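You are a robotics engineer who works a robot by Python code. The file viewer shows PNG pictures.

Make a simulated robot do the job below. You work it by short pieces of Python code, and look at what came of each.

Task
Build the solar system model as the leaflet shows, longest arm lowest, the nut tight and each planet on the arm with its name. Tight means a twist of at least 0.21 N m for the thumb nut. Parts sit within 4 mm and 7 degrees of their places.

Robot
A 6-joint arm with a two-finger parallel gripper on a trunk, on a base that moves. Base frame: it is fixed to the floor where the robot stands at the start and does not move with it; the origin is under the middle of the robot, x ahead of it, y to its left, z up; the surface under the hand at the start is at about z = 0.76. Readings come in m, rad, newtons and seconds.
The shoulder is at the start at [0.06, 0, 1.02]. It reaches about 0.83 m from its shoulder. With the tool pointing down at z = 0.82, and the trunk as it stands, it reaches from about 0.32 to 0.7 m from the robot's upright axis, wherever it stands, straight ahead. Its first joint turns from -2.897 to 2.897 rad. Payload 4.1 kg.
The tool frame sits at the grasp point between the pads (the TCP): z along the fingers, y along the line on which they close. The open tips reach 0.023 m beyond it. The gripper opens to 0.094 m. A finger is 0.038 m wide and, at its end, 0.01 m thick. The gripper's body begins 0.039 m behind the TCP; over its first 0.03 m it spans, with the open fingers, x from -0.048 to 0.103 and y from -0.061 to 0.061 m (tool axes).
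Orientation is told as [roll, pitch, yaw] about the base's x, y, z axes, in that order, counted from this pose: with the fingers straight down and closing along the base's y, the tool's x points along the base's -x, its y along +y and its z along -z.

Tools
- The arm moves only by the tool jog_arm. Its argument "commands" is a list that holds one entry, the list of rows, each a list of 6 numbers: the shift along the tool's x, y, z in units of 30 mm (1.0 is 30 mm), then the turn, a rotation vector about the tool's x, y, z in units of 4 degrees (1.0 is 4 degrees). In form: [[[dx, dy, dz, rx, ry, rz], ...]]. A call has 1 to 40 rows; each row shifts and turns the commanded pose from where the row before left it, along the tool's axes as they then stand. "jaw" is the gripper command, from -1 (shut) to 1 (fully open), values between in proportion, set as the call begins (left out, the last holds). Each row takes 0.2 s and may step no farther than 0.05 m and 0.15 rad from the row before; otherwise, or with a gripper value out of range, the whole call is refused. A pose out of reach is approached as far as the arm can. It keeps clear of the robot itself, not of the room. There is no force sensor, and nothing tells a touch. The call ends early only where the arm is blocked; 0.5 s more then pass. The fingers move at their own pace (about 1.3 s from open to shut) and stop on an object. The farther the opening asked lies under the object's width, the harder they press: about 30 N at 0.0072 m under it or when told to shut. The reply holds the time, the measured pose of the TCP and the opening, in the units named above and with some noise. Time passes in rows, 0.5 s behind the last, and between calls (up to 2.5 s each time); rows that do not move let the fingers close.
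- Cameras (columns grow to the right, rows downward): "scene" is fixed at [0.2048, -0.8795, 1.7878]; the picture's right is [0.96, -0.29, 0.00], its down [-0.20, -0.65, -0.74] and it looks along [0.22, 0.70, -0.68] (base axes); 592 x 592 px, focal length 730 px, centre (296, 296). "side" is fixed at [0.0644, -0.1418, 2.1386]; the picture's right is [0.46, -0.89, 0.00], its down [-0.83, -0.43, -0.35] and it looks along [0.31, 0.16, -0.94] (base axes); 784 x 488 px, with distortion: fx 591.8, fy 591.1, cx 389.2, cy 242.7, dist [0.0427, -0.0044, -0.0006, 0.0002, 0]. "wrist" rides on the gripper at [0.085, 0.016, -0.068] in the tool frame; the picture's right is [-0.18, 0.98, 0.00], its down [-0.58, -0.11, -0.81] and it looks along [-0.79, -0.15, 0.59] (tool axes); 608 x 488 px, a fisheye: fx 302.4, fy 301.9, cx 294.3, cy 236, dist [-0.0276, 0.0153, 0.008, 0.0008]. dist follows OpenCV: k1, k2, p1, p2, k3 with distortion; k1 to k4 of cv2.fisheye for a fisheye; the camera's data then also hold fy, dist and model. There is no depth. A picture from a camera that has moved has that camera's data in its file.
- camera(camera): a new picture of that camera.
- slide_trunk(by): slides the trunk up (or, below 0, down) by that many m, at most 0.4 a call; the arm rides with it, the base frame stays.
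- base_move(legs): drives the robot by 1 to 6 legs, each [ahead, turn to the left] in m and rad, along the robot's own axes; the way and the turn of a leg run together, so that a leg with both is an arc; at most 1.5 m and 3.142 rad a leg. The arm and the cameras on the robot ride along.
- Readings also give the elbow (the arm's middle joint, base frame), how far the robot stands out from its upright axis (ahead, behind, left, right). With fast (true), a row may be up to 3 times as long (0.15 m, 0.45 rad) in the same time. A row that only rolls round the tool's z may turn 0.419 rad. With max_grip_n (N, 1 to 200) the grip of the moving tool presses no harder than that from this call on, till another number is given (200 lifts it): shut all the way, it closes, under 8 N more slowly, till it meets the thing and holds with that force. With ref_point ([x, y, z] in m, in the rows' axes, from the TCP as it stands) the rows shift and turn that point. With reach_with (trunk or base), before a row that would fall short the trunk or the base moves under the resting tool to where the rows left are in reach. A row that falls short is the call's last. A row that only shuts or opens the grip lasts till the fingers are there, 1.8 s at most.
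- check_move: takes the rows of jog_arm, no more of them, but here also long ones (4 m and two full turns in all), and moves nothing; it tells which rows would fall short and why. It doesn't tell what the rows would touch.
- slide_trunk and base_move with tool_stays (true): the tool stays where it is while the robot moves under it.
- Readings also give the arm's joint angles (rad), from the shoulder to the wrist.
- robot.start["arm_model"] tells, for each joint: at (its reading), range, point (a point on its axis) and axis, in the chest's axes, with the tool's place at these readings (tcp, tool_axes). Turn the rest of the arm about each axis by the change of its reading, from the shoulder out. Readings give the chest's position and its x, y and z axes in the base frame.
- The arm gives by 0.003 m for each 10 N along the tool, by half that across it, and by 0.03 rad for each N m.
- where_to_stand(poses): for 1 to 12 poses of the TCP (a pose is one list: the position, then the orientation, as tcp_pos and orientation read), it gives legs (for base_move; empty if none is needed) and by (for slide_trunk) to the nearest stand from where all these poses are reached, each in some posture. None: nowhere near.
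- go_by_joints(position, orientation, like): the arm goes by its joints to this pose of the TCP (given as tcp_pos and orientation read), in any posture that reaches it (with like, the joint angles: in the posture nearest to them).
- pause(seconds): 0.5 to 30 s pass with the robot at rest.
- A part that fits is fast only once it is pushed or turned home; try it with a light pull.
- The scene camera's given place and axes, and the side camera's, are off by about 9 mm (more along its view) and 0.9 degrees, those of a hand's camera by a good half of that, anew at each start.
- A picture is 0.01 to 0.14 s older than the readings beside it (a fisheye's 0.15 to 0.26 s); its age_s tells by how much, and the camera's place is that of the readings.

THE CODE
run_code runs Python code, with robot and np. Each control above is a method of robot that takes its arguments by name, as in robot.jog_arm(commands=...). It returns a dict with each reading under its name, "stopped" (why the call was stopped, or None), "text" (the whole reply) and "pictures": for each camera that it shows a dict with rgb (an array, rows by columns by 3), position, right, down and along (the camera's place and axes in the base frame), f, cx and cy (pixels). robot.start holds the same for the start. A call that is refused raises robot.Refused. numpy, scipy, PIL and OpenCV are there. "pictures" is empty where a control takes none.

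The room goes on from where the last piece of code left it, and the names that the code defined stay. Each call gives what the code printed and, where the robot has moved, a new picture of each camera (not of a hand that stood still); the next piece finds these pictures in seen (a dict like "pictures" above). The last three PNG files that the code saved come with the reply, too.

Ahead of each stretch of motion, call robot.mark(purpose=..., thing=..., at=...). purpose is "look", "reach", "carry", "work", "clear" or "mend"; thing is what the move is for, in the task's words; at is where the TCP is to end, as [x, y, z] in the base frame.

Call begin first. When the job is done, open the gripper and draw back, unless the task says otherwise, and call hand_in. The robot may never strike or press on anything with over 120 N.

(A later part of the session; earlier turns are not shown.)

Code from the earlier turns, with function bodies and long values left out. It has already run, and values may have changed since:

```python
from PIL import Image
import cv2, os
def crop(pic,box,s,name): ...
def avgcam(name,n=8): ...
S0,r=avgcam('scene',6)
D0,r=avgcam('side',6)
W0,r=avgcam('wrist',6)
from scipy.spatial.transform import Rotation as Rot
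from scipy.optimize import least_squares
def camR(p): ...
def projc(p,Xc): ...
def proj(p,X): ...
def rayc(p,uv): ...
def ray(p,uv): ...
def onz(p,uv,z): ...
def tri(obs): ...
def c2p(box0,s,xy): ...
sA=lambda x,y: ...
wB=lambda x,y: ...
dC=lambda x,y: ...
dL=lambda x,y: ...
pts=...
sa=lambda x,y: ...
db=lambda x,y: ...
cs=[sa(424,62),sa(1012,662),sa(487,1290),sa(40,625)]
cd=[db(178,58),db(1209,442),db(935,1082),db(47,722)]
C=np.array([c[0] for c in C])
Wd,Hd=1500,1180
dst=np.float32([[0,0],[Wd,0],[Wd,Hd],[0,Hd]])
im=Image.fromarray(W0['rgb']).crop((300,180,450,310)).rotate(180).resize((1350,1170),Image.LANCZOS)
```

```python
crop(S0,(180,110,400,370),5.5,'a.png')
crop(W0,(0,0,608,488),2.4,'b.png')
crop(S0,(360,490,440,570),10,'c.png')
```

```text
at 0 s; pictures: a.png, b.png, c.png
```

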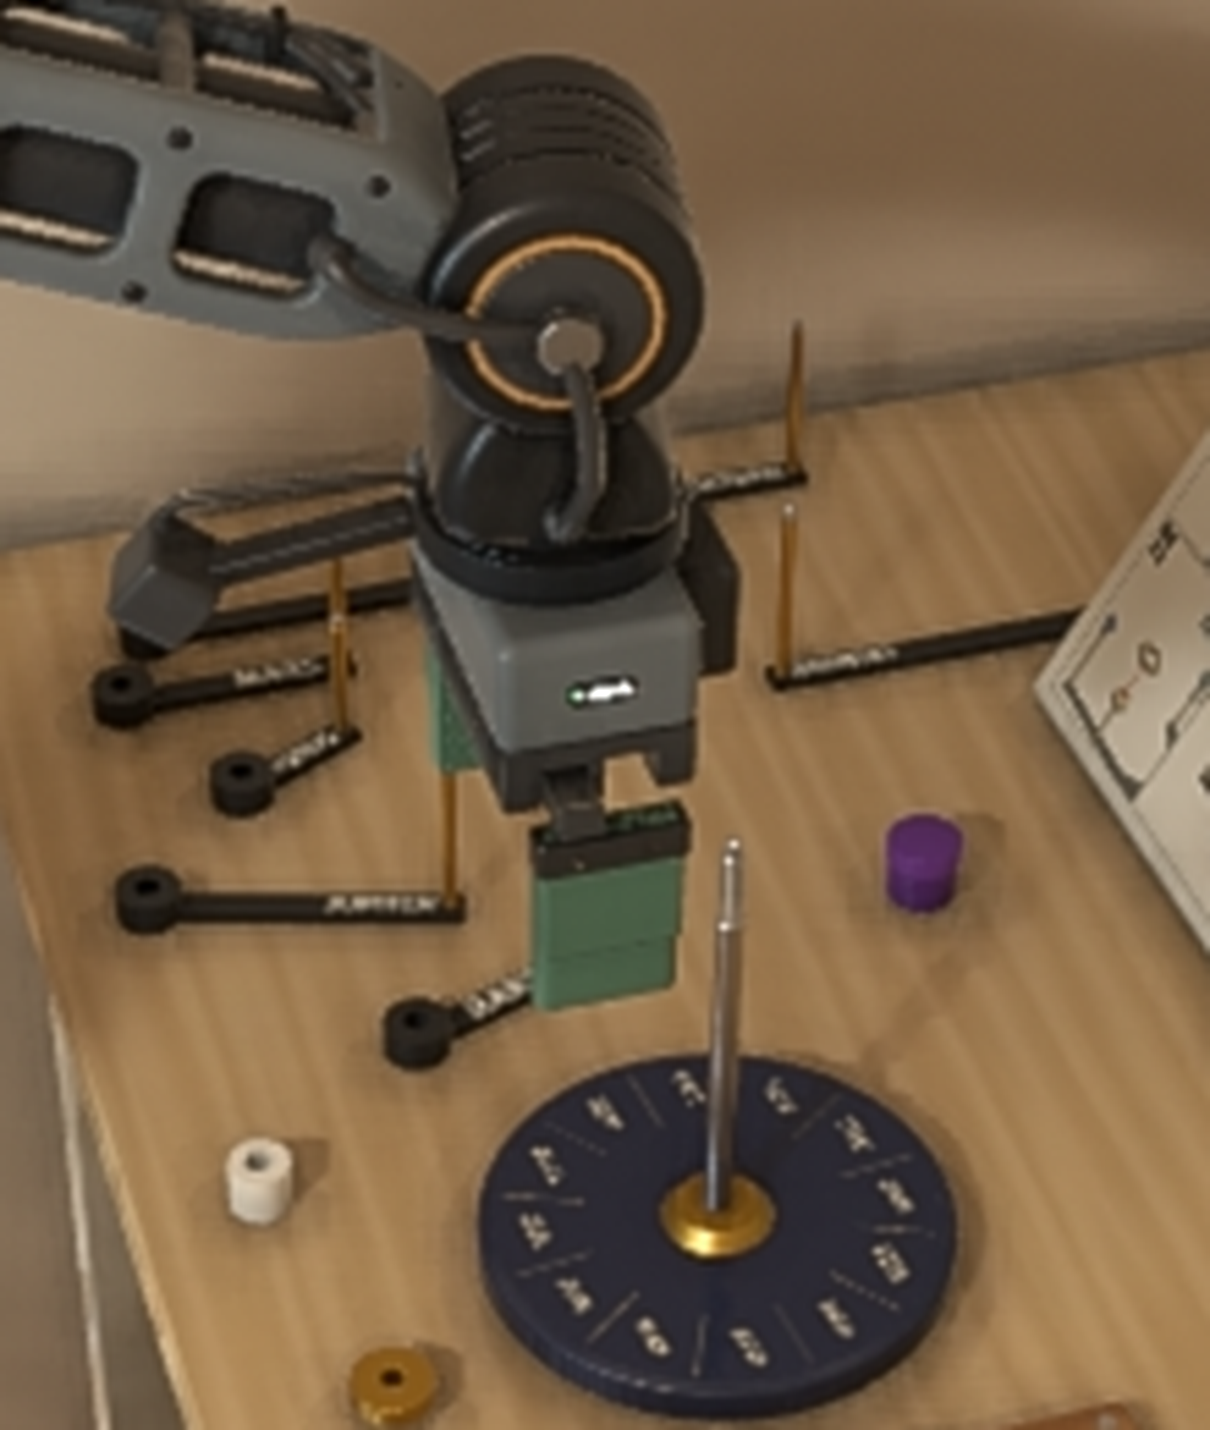

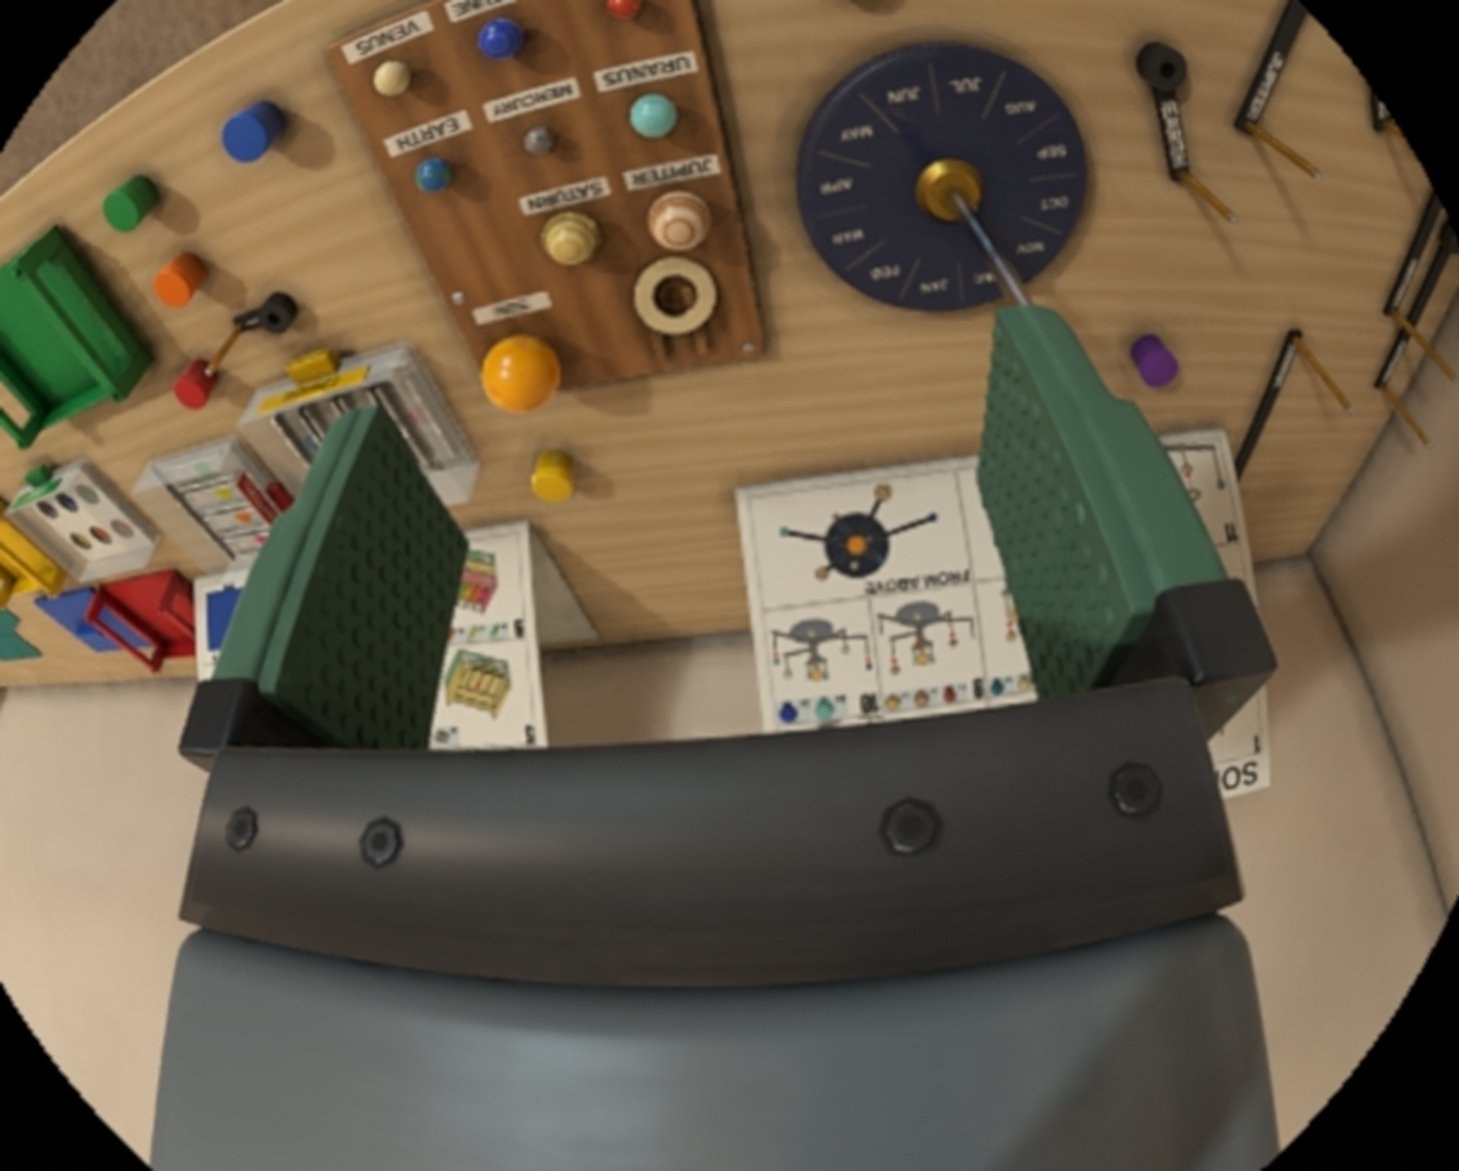

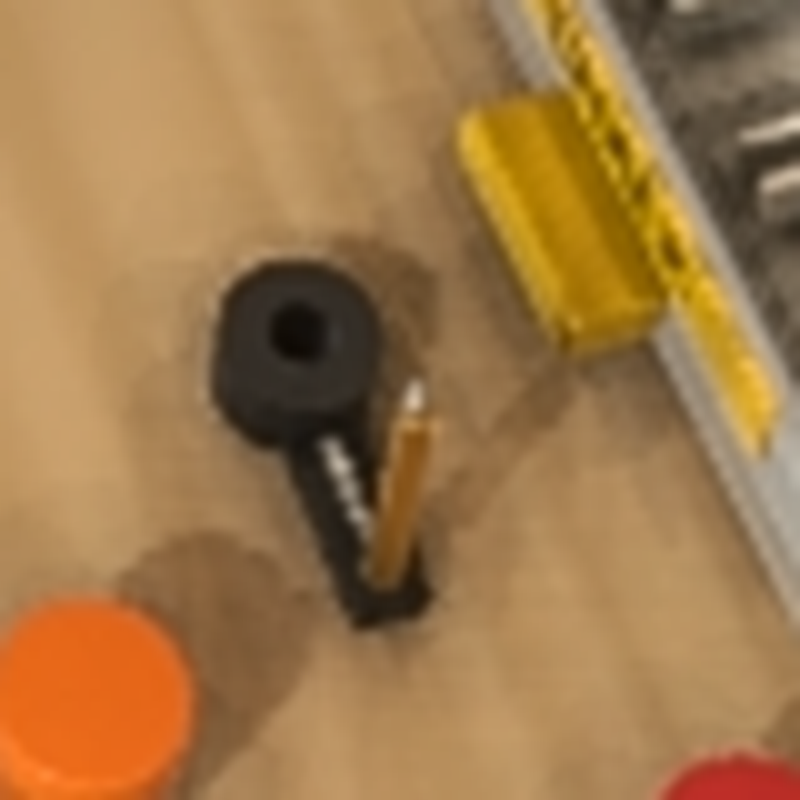

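```python
for i in range(4):
    r=robot.camera(camera='wrist'); p=r['pictures']['wrist']; print(list(r.keys()),p['position'],p['along'],p['right'])
R0=np.diag([-1.,1,-1])
def ori2R(o): return Rot.from_euler('xyz',o).as_matrix()@R0
def R2ori(R): return Rot.from_matrix(R@R0.T).as_euler('xyz')
Rt=ori2R(robot.start['orientation']); pt=np.array(robot.start['tcp_pos'])
print(Rt.T@(W0['position']-pt), Rt.T@camR(W0))
print(robot.check_move(commands=[[[0,0,0,0,0,0]]]))
```

```text
['stopped', 'text', 'taken', 'pictures'] [ 0.362  -0.0546  1.1481] [ 0.7933 -0.1491 -0.5904] [0.1849 0.9827 0.0003]
['stopped', 'text', 'taken', 'pictures'] [ 0.362  -0.0546  1.1481] [ 0.7933 -0.1491 -0.5904] [0.1849 0.9827 0.0003]
['stopped', 'text', 'taken', 'pictures'] [ 0.362  -0.0546  1.1481] [ 0.7933 -0.1491 -0.5904] [0.1849 0.9827 0.0003]
['stopped', 'text', 'taken', 'pictures'] [ 0.362  -0.0546  1.1481] [ 0.7933 -0.1491 -0.5904] [0.1849 0.9827 0.0003]
[ 0.084   0.015  -0.0669] [[-0.1839 -0.5811 -0.7928]
 [ 0.9829 -0.1088 -0.1483]
 [-0.0001 -0.8065  0.5912]]
{'stopped': None, 'text': 'every row is in reach', 'every row is in reach': '', 'pictures': {}}
at 0 s; pictures: scene, wrist, side
```

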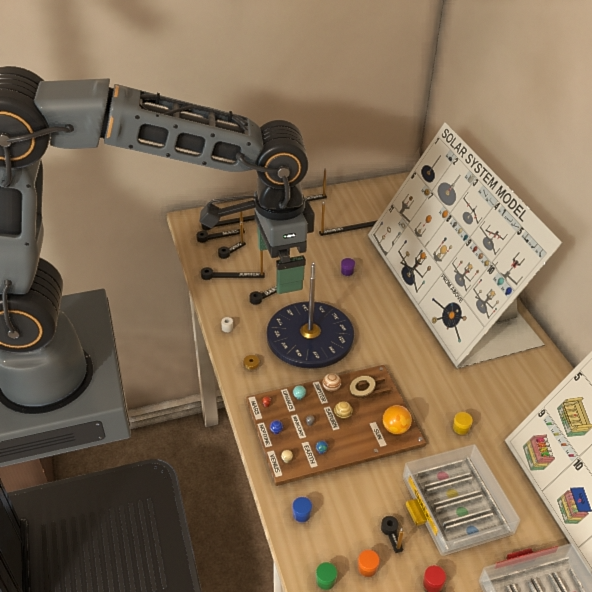

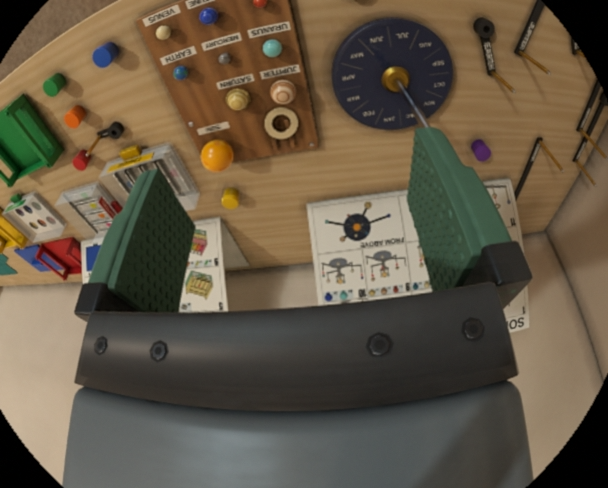

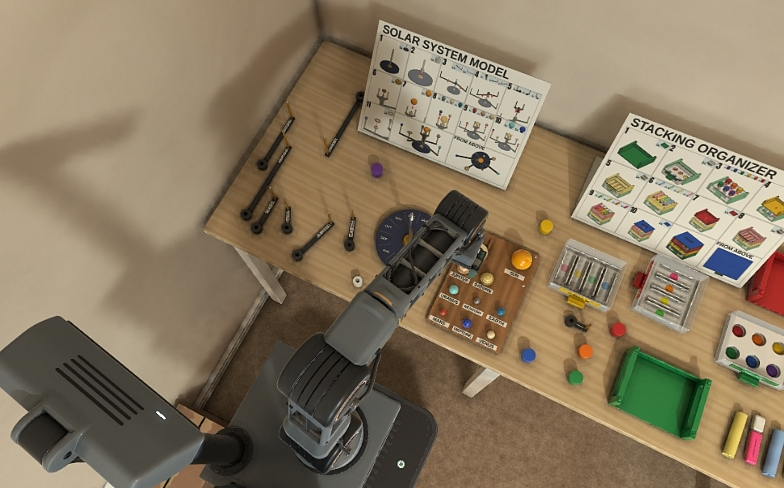

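```python
MP=np.array([0.085,0.016,-0.068])   # nominal mount (to refine)
MR=camR(dict(right=[-0.1839,0.9829,0.0],down=[-0.5804,-0.1086,-0.8071],along=[-0.7933,-0.1484,0.5905]))
def toolpose(p):
    R=camR(p)@MR.T; return p['position']-R@MP,R
PICS={'S0':S0,'D0':D0,'W0':W0}
KIND=lambda p:{'fisheye':'wrist','radial':'side'}.get(p.get('model'),'scene')
OBS={}
def add(name,pic,uv,sig=0.5): OBS.setdefault(name,{})[pic]=(np.array(uv,float),sig)
for k,(a,b,c) in pts.items():
    add(k,'S0',a); add(k,'D0',c)
    if b is not None and k!='mars': add(k,'W0',b)
wF=lambda x,y:c2p((0,0),2.4,(x,y)); sG=lambda x,y:c2p((180,110),5.5,(x,y)); sM=lambda x,y:c2p((360,490),10,(x,y))
for i in range(4): add('leaf%d'%i,'S0',cs[i],0.7); add('leaf%d'%i,'D0',cd[i],0.7)
add('leaf2','W0',wF(736,489),0.8); add('leaf3','W0',wF(1226,429),0.8); add('leaf0','W0',wF(1270,785),0.8)
add('earthhub','W0',wF(1166,69),0.7); add('purple','W0',wF(1158,368),0.8)
add('merchub','S0',sM(298,330)); add('merchub','D0',dC(908,603)); add('merchub','W0',wF(277,314),0.8)
add('mercpin','S0',sM(416,385)); add('mercpin','D0',dC(1028,625),1); add('mercpin','W0',wF(208,373),0.8)
add('urpin','S0',sG(789,508)); add('urpin','D0',dL(522,336)); add('urpin','W0',wF(1350,410),0.8)
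add('urpinb','S0',sG(784,678)); add('urpinb','D0',dL(537,420),0.8); add('urpinb','W0',wF(1296,337),0.8)
add('satpin','S0',sG(798,322)); add('satpin','D0',dL(337,159)); add('satpin','W0',wF(1427,442),1)
add('satpinb','S0',sG(794,470)); add('satpinb','D0',dL(360,240),0.8); add('satpinb','W0',wF(1382,385),1)
add('juppin','D0',dL(542,712)); add('juppin','W0',wF(1318,176),0.8)
add('juppinb','S0',sG(451,905)); add('juppinb','D0',dL(556,768),0.8); add('juppinb','W0',wF(1248,126),0.8)
add('earpin','D0',dL(659,698)); add('earpin','W0',wF(1234,219),0.8)
add('venpin','S0',sG(337,620)); add('venpin','D0',dL(323,650),0.8)
add('screw3','S0',sA(860,624)); add('screw3','W0',wB(767,578))
add('jupiter','S0',sA(638,684)); add('jupiter','W0',wB(652,368))
add('ring','S0',sA(777,700)); add('ring','W0',wB(646,493))
add('postb','S0',sA(542,447),0.8); add('postb','W0',wB(1110,325),0.8)
# tool-fixed: (pic, tool xyz, uv, sigma)
TOBS=[('W0',(0.018,-0.047,0.023),wF(378,407),3),('W0',(-0.018,-0.047,0.023),wF(468,543),3),('W0',(0.018,0.047,0.023),wF(997,311),3),('W0',(-0.018,0.047,0.023),wF(978,470),3),
 ('S0',(0.018,-0.056,0.023),sG(537,1008),1.2),('S0',(-0.018,-0.056,0.023),sG(675,990),1.2)]
TOOLAT={'S0':'W0','W0':'W0','D0':'W0'}
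CAL={k:np.zeros(6) for k in ('scene','side','wrist')}
def corr(p,c=None):
    if p.get('corrected'): return p
    c=CAL[KIND(p)] if c is None else c
    R=camR(p); q=dict(p); q['position']=p['position']+R@c[:3]; R2=R@Rot.from_rotvec(c[3:]).as_matrix()
    q['right'],q['down'],q['along']=R2.T; q['corrected']=True; return q
X={}
EXTRA=[]  # functions of points dict -> residuals
def BA(verbose=True):
    names=[k for k in OBS if len(OBS[k])>=2]
    x0=np.concatenate([CAL['scene'],CAL['side'],CAL['wrist']]+[tri([(corr(PICS[p]),o[0]) for p,o in OBS[k].items()])[0] for k in names])
    bypic={}
    for i,k in enumerate(names):
        for p,(uv,s) in OBS[k].items(): bypic.setdefault(p,[]).append((i,uv,s))
    bp={p:(np.array([a[0] for a in v]),np.array([a[1] for a in v]),np.array([a[2] for a in v])) for p,v in bypic.items()}
    tw=[toolpose(PICS[TOOLAT.get(p,p)]) for p,_,_,_ in TOBS]
    def f(x,det=False):
        c={'scene':x[:6],'side':x[6:12],'wrist':x[12:18]}; Xs=x[18:].reshape(-1,3); out=[];D={}
        cp={p:corr(PICS[p],c[KIND(PICS[p])]) for p in set(list(bp)+[t[0] for t in TOBS])}
        for p,(idx,uv,s) in bp.items():
            e=proj(cp[p],Xs[idx])-uv; out.append((e/s[:,None]).ravel()); D[p]={names[i]:ee for i,ee in zip(idx,e)}
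        for (p,xt,uv,s),(tp,tR) in zip(TOBS,tw):
            e=proj(cp[p],tp+tR@np.array(xt))-uv; out.append(e/s); D.setdefault('tool',{})[(p,tuple(xt))]=e
        for k,(a,b) in dict(scene=(0.008,0.012),side=(0.008,0.012),wrist=(0.004,0.007)).items():
            out.append(c[k][:3]/a); out.append(c[k][3:]/b)
        XX=dict(zip(names,Xs))
        for g in EXTRA: out.append(np.atleast_1d(g(XX)))
        return D if det else np.concatenate(out)
    r=least_squares(f,x0,x_scale=0.001,loss='soft_l1',f_scale=2.0); x=r.x
    CAL.update(scene=x[:6],side=x[6:12],wrist=x[12:18]); X.update(dict(zip(names,x[18:].reshape(-1,3))))
    sd=np.sqrt(np.diag(np.linalg.pinv(r.jac.T@r.jac)))
    if verbose:
        print('cost',r.cost,len(r.fun))
        for i,k in enumerate(('scene','side','wrist')): print(k,CAL[k],'sd',sd[6*i:6*i+6])
        for p,d in f(x,True).items():
            bad={k:np.round(e,1) for k,e in d.items() if np.abs(e).max()>1.2}
            if bad: print(p,bad)
    return dict(zip(names,sd[18:].reshape(-1,3)))
EXTRA.append(lambda X:np.array([X[k][2]-X['earthhub'][2] for k in ('juphub','venhub','marshub','merchub')])/0.0005)
EXTRA.append(lambda X:np.concatenate([(X[a]-X[b])[:2] for a,b in (('posttop','postb'),('urpin','urpinb'),('satpin','satpinb'),('juppin','juppinb'))])/0.001)
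EXTRA.append(lambda X:(X['leaf2'][2]-0.763)/0.004)
sd=BA()
for k in X: print(k,X[k],sd[k])
```

```text
cost 18.27510943267931 223
scene [ 0.0055  0.0051  0.0026 -0.0063  0.0139 -0.011 ] sd [0.0047 0.004  0.0054 0.0034 0.0042 0.0048]
side [ 0.0013 -0.0045  0.0032 -0.0047 -0.0014  0.0081] sd [0.0058 0.0061 0.0055 0.0045 0.0043 0.0048]
wrist [ 0.0021 -0.0014  0.0097 -0.0003  0.0014  0.0029] sd [0.0009 0.0009 0.0013 0.0044 0.0046 0.0037]
tool {('W0', (0.018, -0.047, 0.023)): array([ 2.9, -0.8]), ('W0', (-0.018, -0.047, 0.023)): array([ 2. , -1.4]), ('W0', (0.018, 0.047, 0.023)): array([-2.3, -0.5]), ('W0', (-0.018, 0.047, 0.023)): array([-1.9,  3.3])}
sun [ 0.612  -0.2132  0.7997] [0.0021 0.0016 0.0022]
saturn [ 0.5357 -0.159   0.7876] [0.0018 0.0014 0.0022]
uranus [ 0.4762 -0.0994  0.7858] [0.0017 0.0012 0.0023]
mercury [ 0.4763 -0.1597  0.7814] [0.0017 0.0013 0.0022]
earth [ 0.4771 -0.2195  0.7846] [0.0018 0.0014 0.0022]
venus [ 0.4172 -0.22    0.7841] [0.0017 0.0014 0.0022]
neptune [ 0.4165 -0.16    0.7859] [0.0016 0.0013 0.0022]
mars [ 0.4156 -0.1002  0.7824] [0.0017 0.0018 0.0029]
screw1 [ 0.6458 -0.2419  0.7698] [0.0025 0.002  0.0031]
screw2 [ 0.5638 -0.2435  0.7715] [0.0021 0.0016 0.0023]
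posttop [0.545  0.0501 0.9442] [0.0018 0.0019 0.0022]
spacer [0.3952 0.1147 0.7795] [0.002  0.0025 0.0031]
earthhub [0.4695 0.1774 0.7716] [0.0022 0.0023 0.0023]
juphub [0.3894 0.2792 0.7716] [0.0025 0.0029 0.0024]
venhub [0.4397 0.3376 0.7716] [0.0027 0.0032 0.0024]
marshub [0.4069 0.4053 0.7717] [0.003  0.0035 0.0024]
purple [0.6808 0.2095 0.7834] [0.0029 0.0029 0.0033]
leaf0 [0.9173 0.3175 1.0233] [0.004  0.0036 0.0031]
leaf1 [ 0.9317 -0.1021  1.0237] [0.0035 0.0031 0.0033]
leaf2 [ 0.783  -0.1078  0.7616] [0.0028 0.0023 0.0027]
leaf3 [0.7679 0.3128 0.763 ] [0.0039 0.0039 0.0041]
merchub [ 0.5351 -0.3734  0.7717] [0.0024 0.002  0.0023]
mercpin [ 0.5332 -0.4098  0.8188] [0.0024 0.0021 0.0023]
urpin [0.6716 0.3511 0.8444] [0.0032 0.0033 0.003 ]
urpinb [0.6718 0.3511 0.76  ] [0.0033 0.0034 0.0034]
satpin [0.7226 0.4877 0.8373] [0.0039 0.0042 0.0035]
satpinb [0.723  0.4876 0.762 ] [0.004  0.0042 0.0038]
juppin [0.5017 0.2468 0.8346] [0.0025 0.0028 0.0031]
juppinb [0.5018 0.2468 0.764 ] [0.0025 0.0029 0.0031]
earpin [0.5358 0.2022 0.8266] [0.0028 0.0029 0.004 ]
venpin [0.4874 0.3625 0.8191] [0.003  0.0041 0.0037]
screw3 [ 0.6409 -0.0778  0.7722] [0.0022 0.0017 0.0025]
jupiter [ 0.5359 -0.0988  0.7925] [0.0018 0.0013 0.0023]
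ring [ 0.5901 -0.1127  0.7805] [0.002  0.0015 0.0024]
postb [0.5452 0.05   0.7787] [0.002  0.0019 0.0033]
at 0 s; pictures: none, as the robot has not moved
```

```python
Wa,_=avgcam('wrist',24); Sa,_=avgcam('scene',24); Da,_=avgcam('side',24)
def enh(pic,box,s,lo=20,hi=120):
    a=np.array(Image.fromarray(pic['rgb']).crop(box).resize(((box[2]-box[0])*s,(box[3]-box[1])*s),Image.BICUBIC)).astype(float)
    return np.clip((a-lo)/(hi-lo)*255,0,255).astype(np.uint8)
row=np.hstack([enh(Wa,(337,207,377,247),12)[::-1,::-1],enh(Sa,(432,295,472,335),12),enh(Da,(461,140,501,180),12)])
row2=np.hstack([enh(Sa,(410,152,450,192),12),enh(Da,(370,44,410,84),12),enh(Da,(400,122,440,162),12)])
Image.fromarray(np.vstack([row,row2])).save('a.png')
crop(Da,(120,180,540,488),3,'b.png')
crop(Sa,(0,150,330,592),3,'c.png')
```

```text
at 0 s; pictures: a.png, b.png, c.png
```

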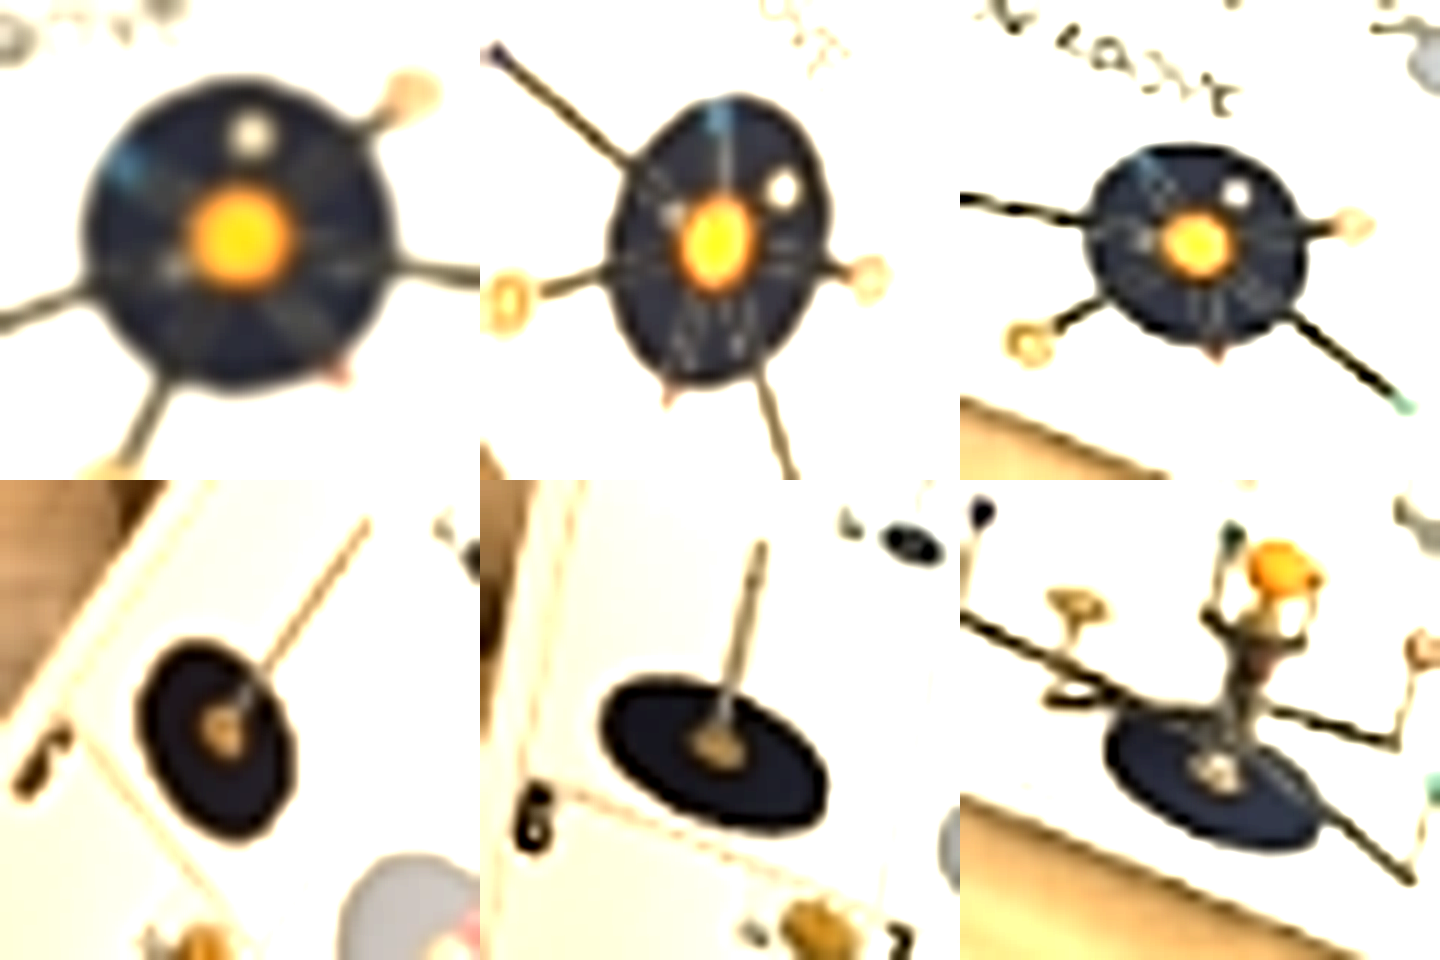

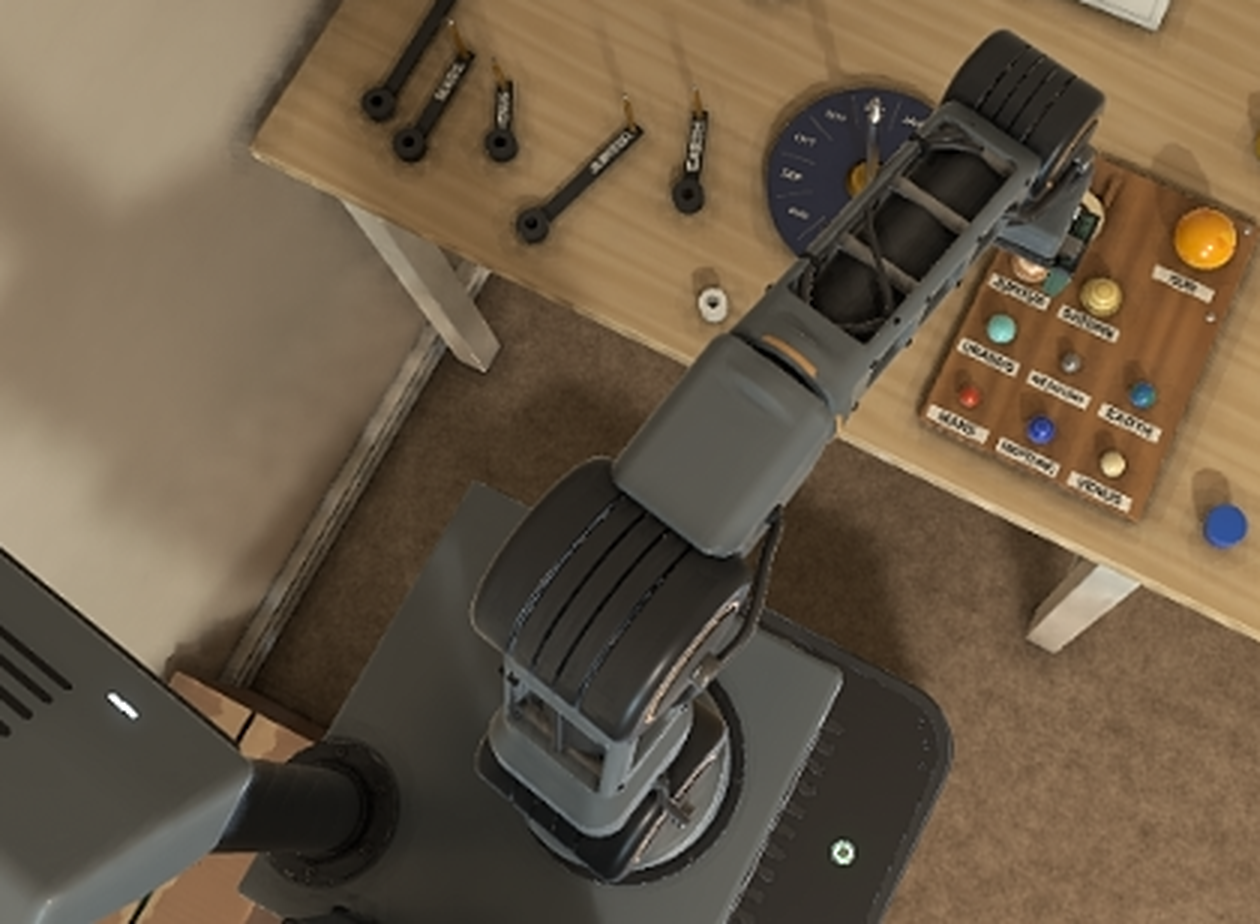

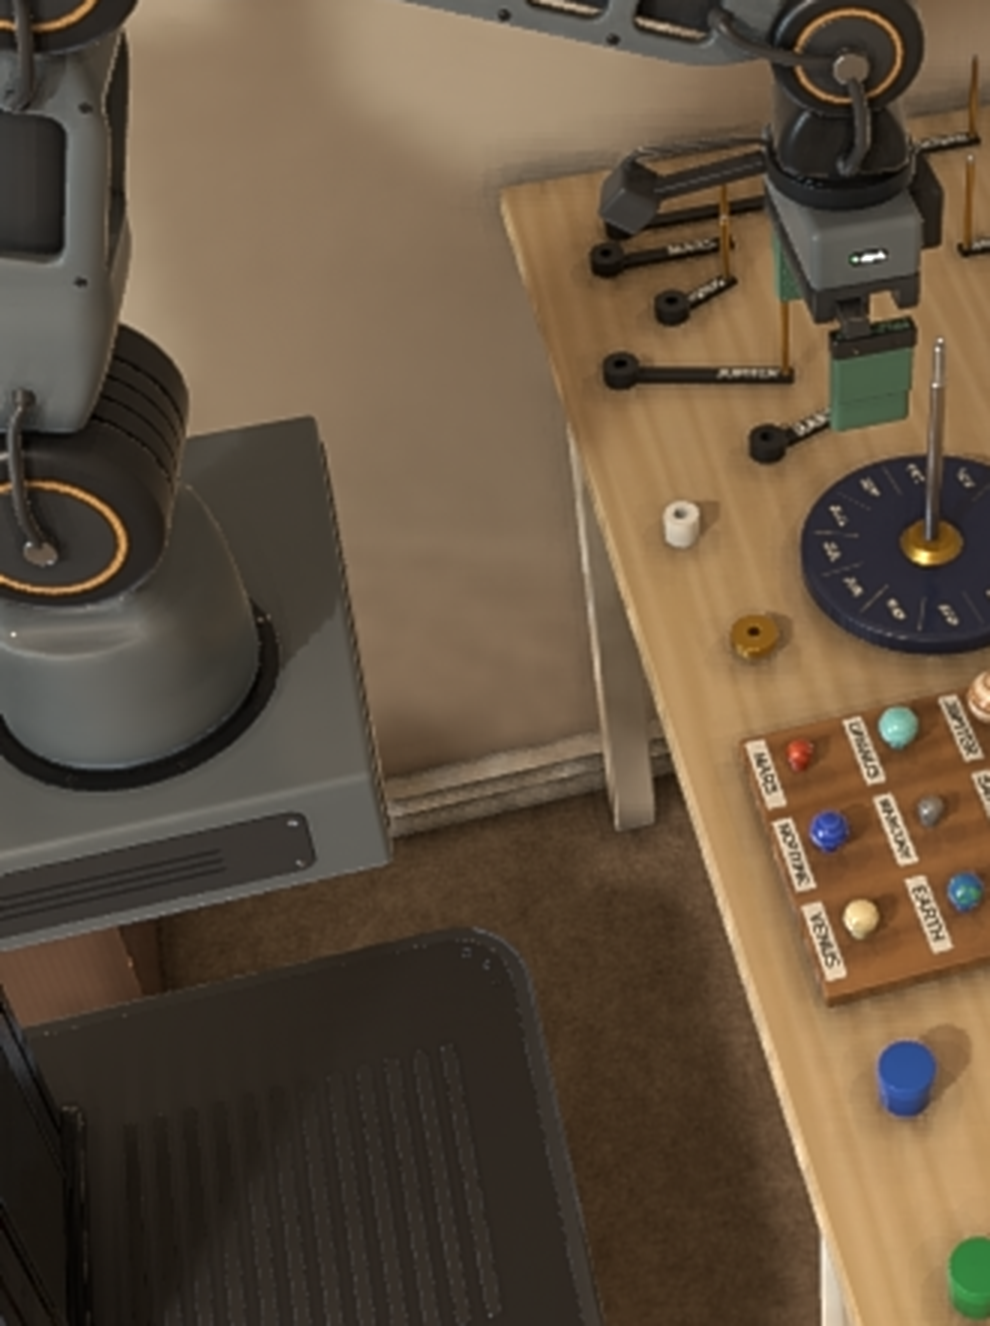

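```python
Sc,Dc=corr(S0),corr(D0)
dB=lambda x,y:c2p((120,180),3,(x,y)); sC=lambda x,y:c2p((0,150),3,(x,y))
print('table corner',tri([(Sc,sC(501,190)),(Dc,dB(251,148))]))
print('edge',onz(Dc,dB(690,362),0.76),onz(Dc,dB(1259,627),0.76),onz(Sc,sC(858,1325),0.76))
print('far corner',onz(Dc,(323,40),0.76))
print('leg1 foot',onz(Dc,dB(485,371),0),onz(Dc,dB(459,358),0),onz(Dc,dB(499,346),0),onz(Sc,sC(617,830),0),onz(Sc,sC(654,824),0))
print('leg2 foot',onz(Dc,dB(1027,638),0),onz(Dc,dB(1057,652),0))
print('skirting',onz(Dc,dB(250,687),0),onz(Dc,dB(450,350),0),onz(Sc,sC(395,840),0),onz(Sc,sC(600,790),0))
print('platform FL',tri([(Sc,sC(314,417)),(Dc,dB(474,481))]),'FR',tri([(Sc,sC(366,775)),(Dc,dB(840,670))]),'FR low',onz(Sc,sC(388,860),0.79))
print('base FR',onz(Dc,dB(945,715),0.28), 'base FL',onz(Sc,sC(510,940),0.28))
print('box corner floor',onz(Dc,dB(330,725),0),onz(Dc,dB(172,672),0.3),onz(Dc,dB(172,672),0.4),onz(Sc,sC(160,990),0))
print('wall corner line',tri([(Sc,(433,100)),(Dc,(318,20))]))
d=ray(corr(W0),wF(1310,553)); print('wall at table height',onz(corr(W0),wF(1310,553),0.76))
for ps in ([[0.72,0.353,0.785,0,0,0]],[[0.61,0.487,0.785,0,0,0]],[[0.72,0.353,0.785,0,0,0],[0.61,0.487,0.785,0,0,0],[0.535,-0.373,0.785,0,0,0],[0.40,0.03,0.785,0,0,0],[0.545,0.05,1.0,0,0,0]]):
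    print(robot.where_to_stand(poses=ps)['text'])
```

```text
table corner (array([0.3471, 0.5262, 0.7562]), [array([-0.1,  0. ]), array([ 0. , -0.1])])
edge [0.3476 0.1117 0.76  ] [ 0.359  -0.3685  0.76  ] [ 0.3544 -0.4254  0.76  ]
far corner [0.9832 0.535  0.76  ]
leg1 foot [0.3773 0.4718 0.    ] [0.3773 0.5089 0.    ] [0.4127 0.4724 0.    ] [ 0.376   0.4699 -0.    ] [0.4131 0.4667 0.    ]
leg2 foot [ 0.3848 -0.2581  0.    ] [ 0.386  -0.2957  0.    ]
skirting [-0.0682  0.5235  0.    ] [0.3811 0.5241 0.    ] [0.1622 0.5202 0.    ] [ 0.3699  0.524  -0.    ]
platform FL (array([0.1809, 0.1941, 0.8486]), [array([-0.2,  0.1]), array([ 0.1, -0.2])]) FR (array([ 0.1782, -0.1038,  0.8531]), [array([ 1.3, -0.5]), array([-0.3,  1. ])]) FR low [ 0.1777 -0.114   0.79  ]
base FR [ 0.2381 -0.2001  0.28  ] base FL [0.2445 0.1745 0.28  ]
box corner floor [-0.0629  0.4183  0.    ] [-0.071   0.5074  0.3   ] [-0.0633  0.4722  0.4   ] [-0.0712  0.4096  0.    ]
wall corner line (array([0.9347, 0.4739, 0.9703]), [array([-15.2,   8. ]), array([  7.8, -13.9])])
wall at table height [0.9874 0.5412 0.76  ]
legs: [[0.0, 0.588], [0.2704, 0.0], [0.0, -0.588]]
by: 0.1
legs: [[0.0, 0.588], [0.2704, 0.0], [0.0, -0.588]]
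by: 0.1
legs: [[0.0, 0.464], [0.3354, 0.0], [0.0, -0.202]]
by: -0.3
at 0 s; pictures: scene, wrist, side
```

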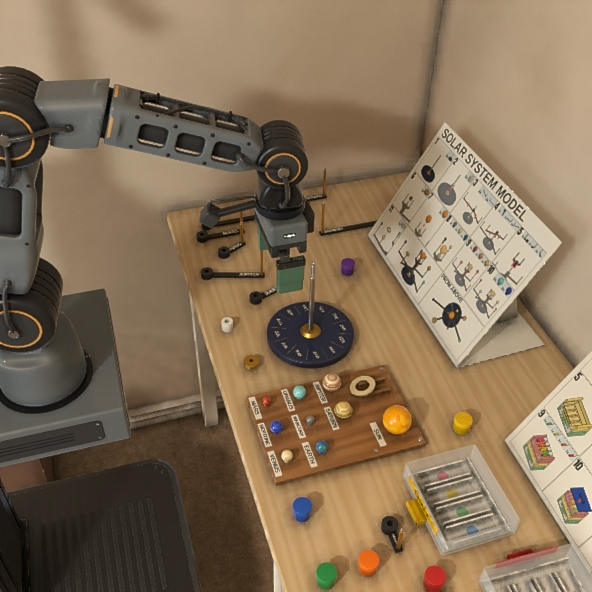

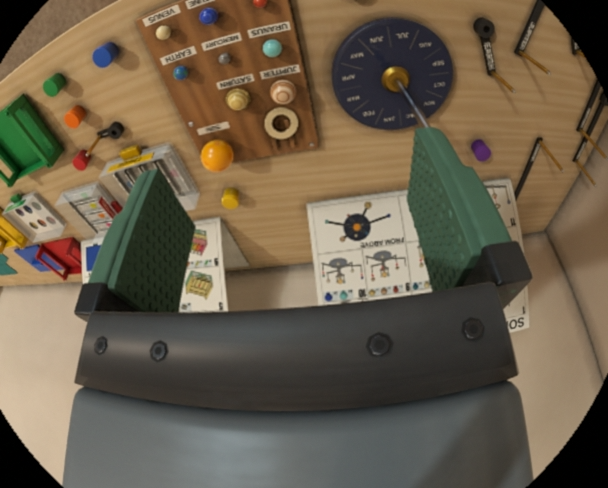

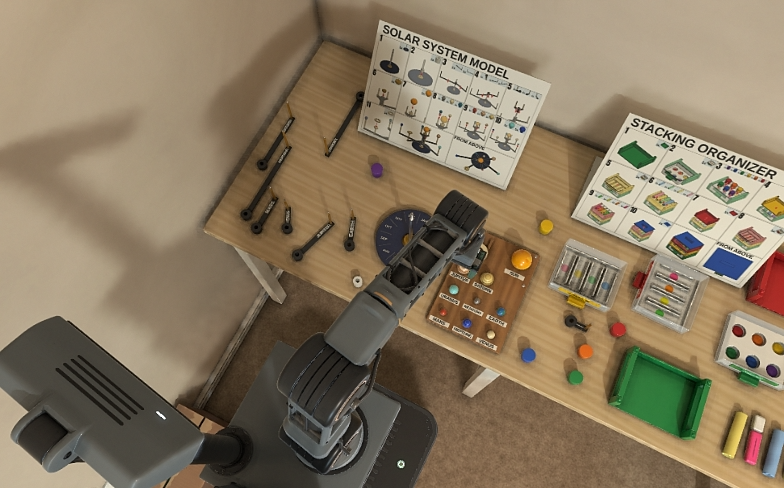

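```python
from scipy.spatial.transform import Slerp
LOG=[]; ST={'r':robot.start}
def RY(yaw_deg,pitch=0,roll=0):
    # yaw about world z, then pitch about the closing axis, roll about the horizontal tool-x
    return Rot.from_euler('z',yaw_deg,degrees=True).as_matrix()@Rot.from_euler('y',pitch,degrees=True).as_matrix()@Rot.from_euler('x',roll,degrees=True).as_matrix()@R0
def here():
    p=robot.camera(camera='wrist')['pictures']['wrist']; return toolpose(p)
def jaw(w): return float(np.clip(w/0.094*2-1,-1,1))
def plan(p0,Rs,wps,acc=0.012,wmax=0.13,blend=0.03):
    # wps: list of (pos,R or None,speed m/row[,blend])
    Ps=[np.array(p0,float)]; RR=[Rs]; V=[]; B=[0]
    for w in wps:
        Ps.append(np.array(w[0],float)); RR.append(RR[-1] if w[1] is None else w[1]); V.append(w[2]); B.append(w[3] if len(w)>3 else blend)
    n=len(V); L=[np.linalg.norm(Ps[i+1]-Ps[i]) for i in range(n)]
    sl=Slerp(np.arange(n+1),Rot.from_matrix(RR))
    def lin(u):
        i=min(int(u),n-1); return Ps[i]+(u-i)*(Ps[i+1]-Ps[i])
    U=np.linspace(0,n,200*n+1); Pp=np.array([lin(u) for u in U]); Rr=sl(U); Rl=list(Rr.as_matrix())
    for i in range(1,n):
        if B[i]<=0 or L[i-1]<1e-6 or L[i]<1e-6: continue
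        a=min(0.5,B[i]/L[i-1]); b=min(0.5,B[i]/L[i]); A_,C_=lin(i-a),lin(i+b)
        for j in np.where((U>i-a)&(U<i+b))[0]:
            t=0.5*(U[j]-(i-a))/a if U[j]<i else 0.5+0.5*(U[j]-i)/b
            Pp[j]=(1-t)**2*A_+2*t*(1-t)*Ps[i]+t*t*C_
    dp=np.linalg.norm(np.diff(Pp,axis=0),axis=1); dth=(Rr[:-1].inv()*Rr[1:]).magnitude()
    ds=np.maximum(np.hypot(dp,0.2*dth),1e-9); seg=np.minimum((U[:-1]+1e-9).astype(int),n-1)
    vm=ds/np.maximum(np.maximum(dp/np.array(V)[seg],dth/wmax),1e-9)
    v=np.concatenate([[0],np.minimum(vm[:-1],vm[1:]),[0]])
    for j in range(len(ds)): v[j+1]=min(v[j+1],np.sqrt(v[j]**2+2*acc*ds[j]))
    for j in range(len(ds)-1,-1,-1): v[j]=min(v[j],np.sqrt(v[j+1]**2+2*acc*ds[j]))
    T=np.concatenate([[0],np.cumsum(2*ds/(v[:-1]+v[1:]+1e-12))]); N=max(1,int(np.ceil(T[-1])))
    ts=np.linspace(0,T[-1],N+1); us=np.clip(np.interp(ts,T,U),0,n)
    PP=np.stack([np.interp(ts,T,Pp[:,k]) for k in range(3)],1); RM=sl(us).as_matrix()
    rows=[list(RM[k].T@(PP[k+1]-PP[k])/0.03)+list(Rot.from_matrix(RM[k].T@RM[k+1]).as_rotvec()/np.radians(4)) for k in range(N)]
    return [[float(x) for x in r] for r in rows],PP,RM
def report(r,tgt=None):
    p,R=here(); ST['r']=r; LOG.append((r,p,R))
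    s='t %.1f pos %s ori(deg) %s open %.4f stopped %s'%(r['time'],p,np.round(np.degrees(R2ori(R)),2),r['opening'],r['stopped'])
    if tgt is not None: s+='\n  err mm %s deg %s'%(np.round((p-tgt[0])*1000,2),np.round(np.degrees(Rot.from_matrix(R@tgt[1].T).as_rotvec()),2))
    print(s,'\n  read',r['tcp_pos'],r['orientation'],'q',r['joint angles'],'chest',r['chest position'])
def go(wps,w=None,check=True,dry=False,pre=0,post=0,start=None,**kw):
    p0,Rs=here() if start is None else start
    pk={k:kw.pop(k) for k in ('acc','wmax','blend') if k in kw}
    rows,PP,RM=plan(p0,Rs,wps,**pk); rows=[[0.]*6]*pre+rows+[[0.]*6]*post
    if check or dry:
        c=robot.check_move(commands=[rows[:40]])['text']
        if dry or 'every row is in reach' not in c:
            print('CHECK',len(rows),c); return None
    if w is not None: kw['jaw']=jaw(w)
    for i in range(0,len(rows),40):
        r=robot.jog_arm(commands=[rows[i:i+40]],**kw)
        if r['stopped']: print(r['text']); break
    report(r,(PP[-1],RM[-1])); return r
def snap(name,n=4,fixed=False):
    PICS[name]=avgcam('wrist',n)[0]; PICS[name]['opening']=ST['r']['opening']
    if fixed:
        for c,l in (('scene','S'),('side','D')):
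            PICS[l+name[1:]]=avgcam(c,n)[0]; TOOLAT[l+name[1:]]=name
    return PICS[name]
PICS['W0']['rgb']=Wa['rgb']; PICS['W0']['opening']=0.094
robot.mark(purpose='reach',thing='spacer',at=[0.395,0.115,0.79])
r=go([((0.394,0.116,0.89),RY(-35),0.04)],w=0.05)
W1=snap('W1',fixed=True); crop(W1,(0,0,608,330),2.5,'a.png')
```

```text
t 2.7 pos [0.3943 0.1169 0.8894] ori(deg) [  0.14   0.06 -34.88] open 0.0504 stopped None
  err mm [ 0.31  0.94 -0.63] deg [ 0.15 -0.03  0.12] 
  read [0.3945, 0.1175, 0.8883] [0.001, -0.001, -0.608] q [-0.339, 0.274, 0.0, 2.213, 0.002, 0.651, 0.946] chest [0.0004, 0.0008, 1.0204]
at 3 s; pictures: scene, wrist, side, a.png
```

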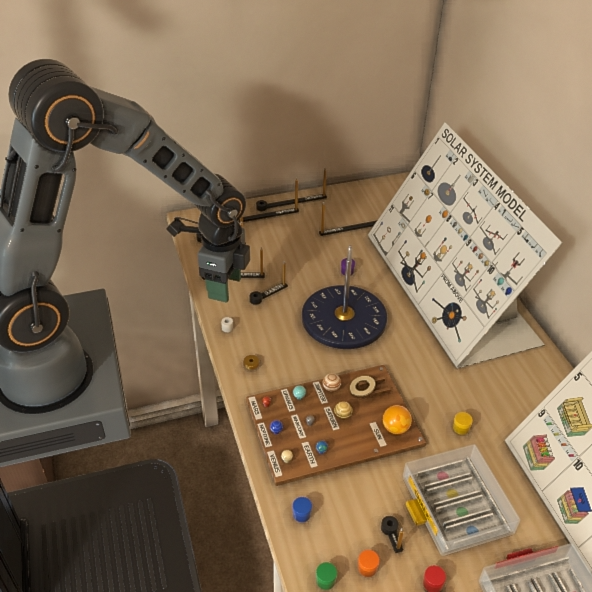

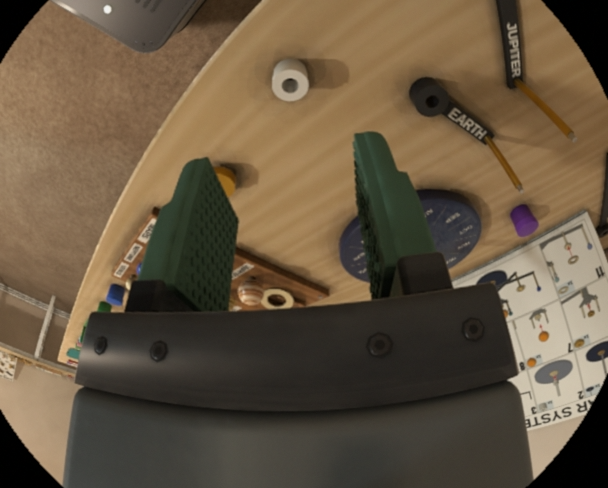

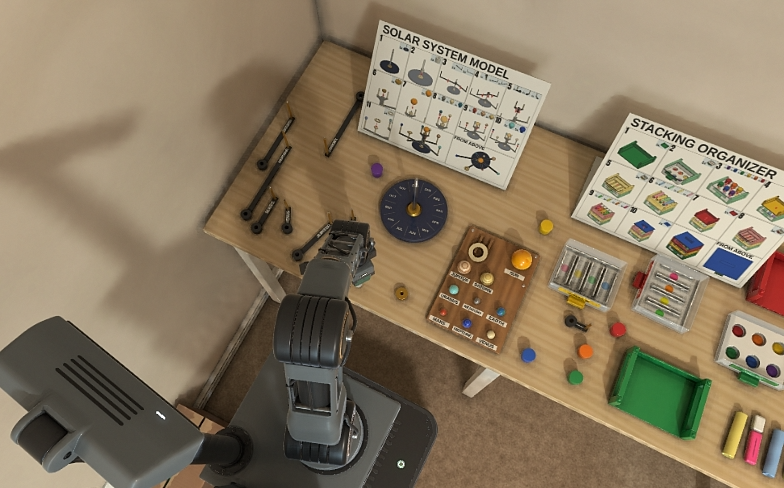

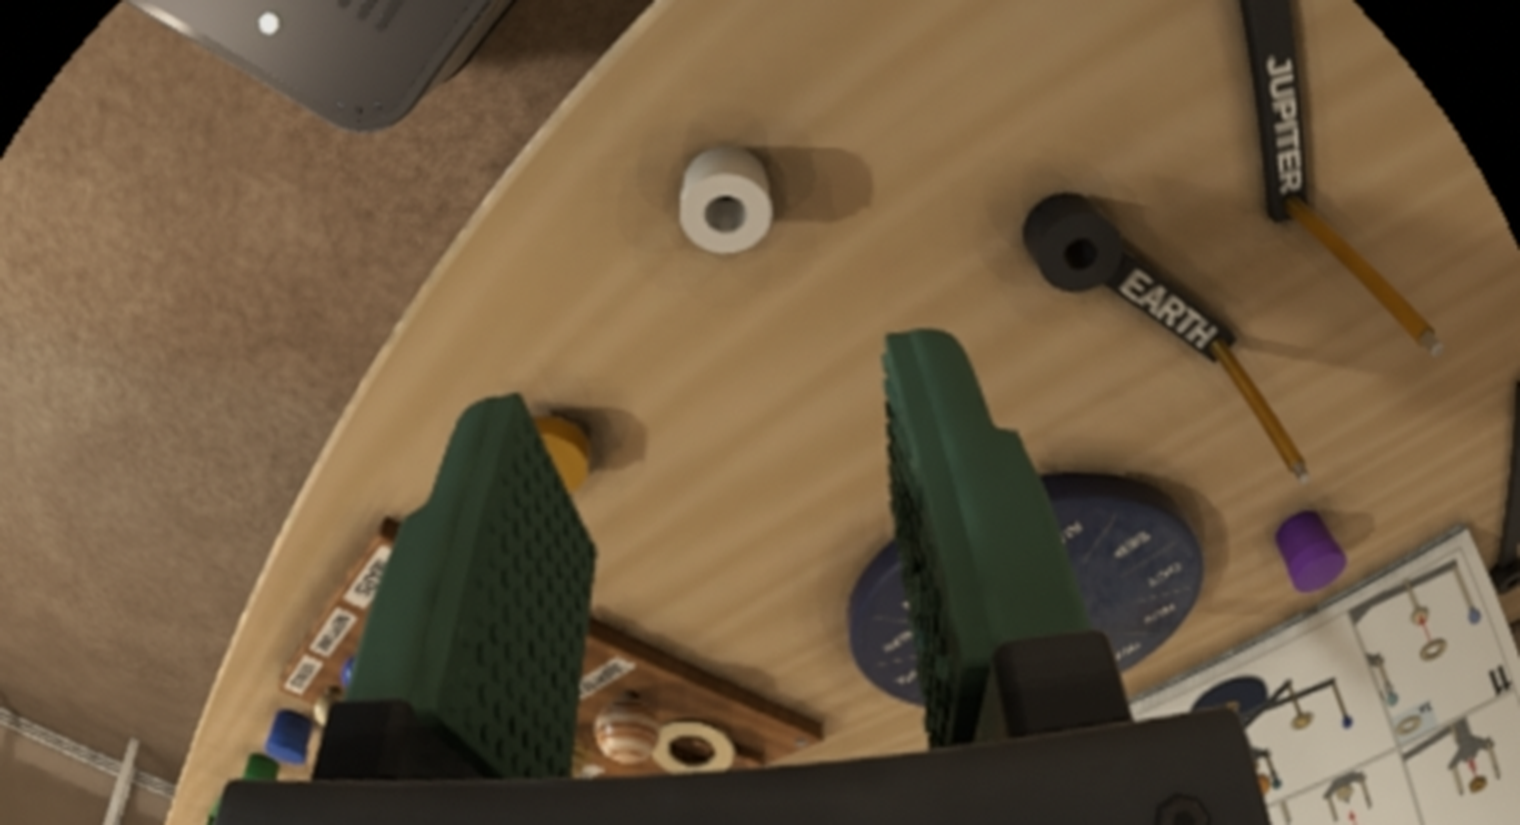

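```python
S1,D1=PICS['S1'],PICS['D1']
def diff(a,b):
    a=a['rgb'].astype(float); b=b['rgb'].astype(float); b*=a.mean((0,1))/b.mean((0,1))
    return np.clip(np.abs(a-b)*3,0,255).astype(np.uint8)
im=np.zeros((592,592+784,3),np.uint8); im[:,:592]=diff(Sa,S1); im[:488,592:]=diff(Da,D1); Image.fromarray(im).save('a.png')
crop(S1,(160,160,420,400),5,'b.png'); crop(D1,(330,150,550,320),6,'c.png')
_,PP,RM=plan(*toolpose(W0),[((0.394,0.116,0.89),RY(-35),0.04)])
print('min xy distance of planned TCP to old post',np.linalg.norm(PP[:,:2]-X['posttop'][:2],axis=1).min())
```

```text
min xy distance of planned TCP to old post 0.1273839989755638
at 3 s; pictures: a.png, b.png, c.png
```

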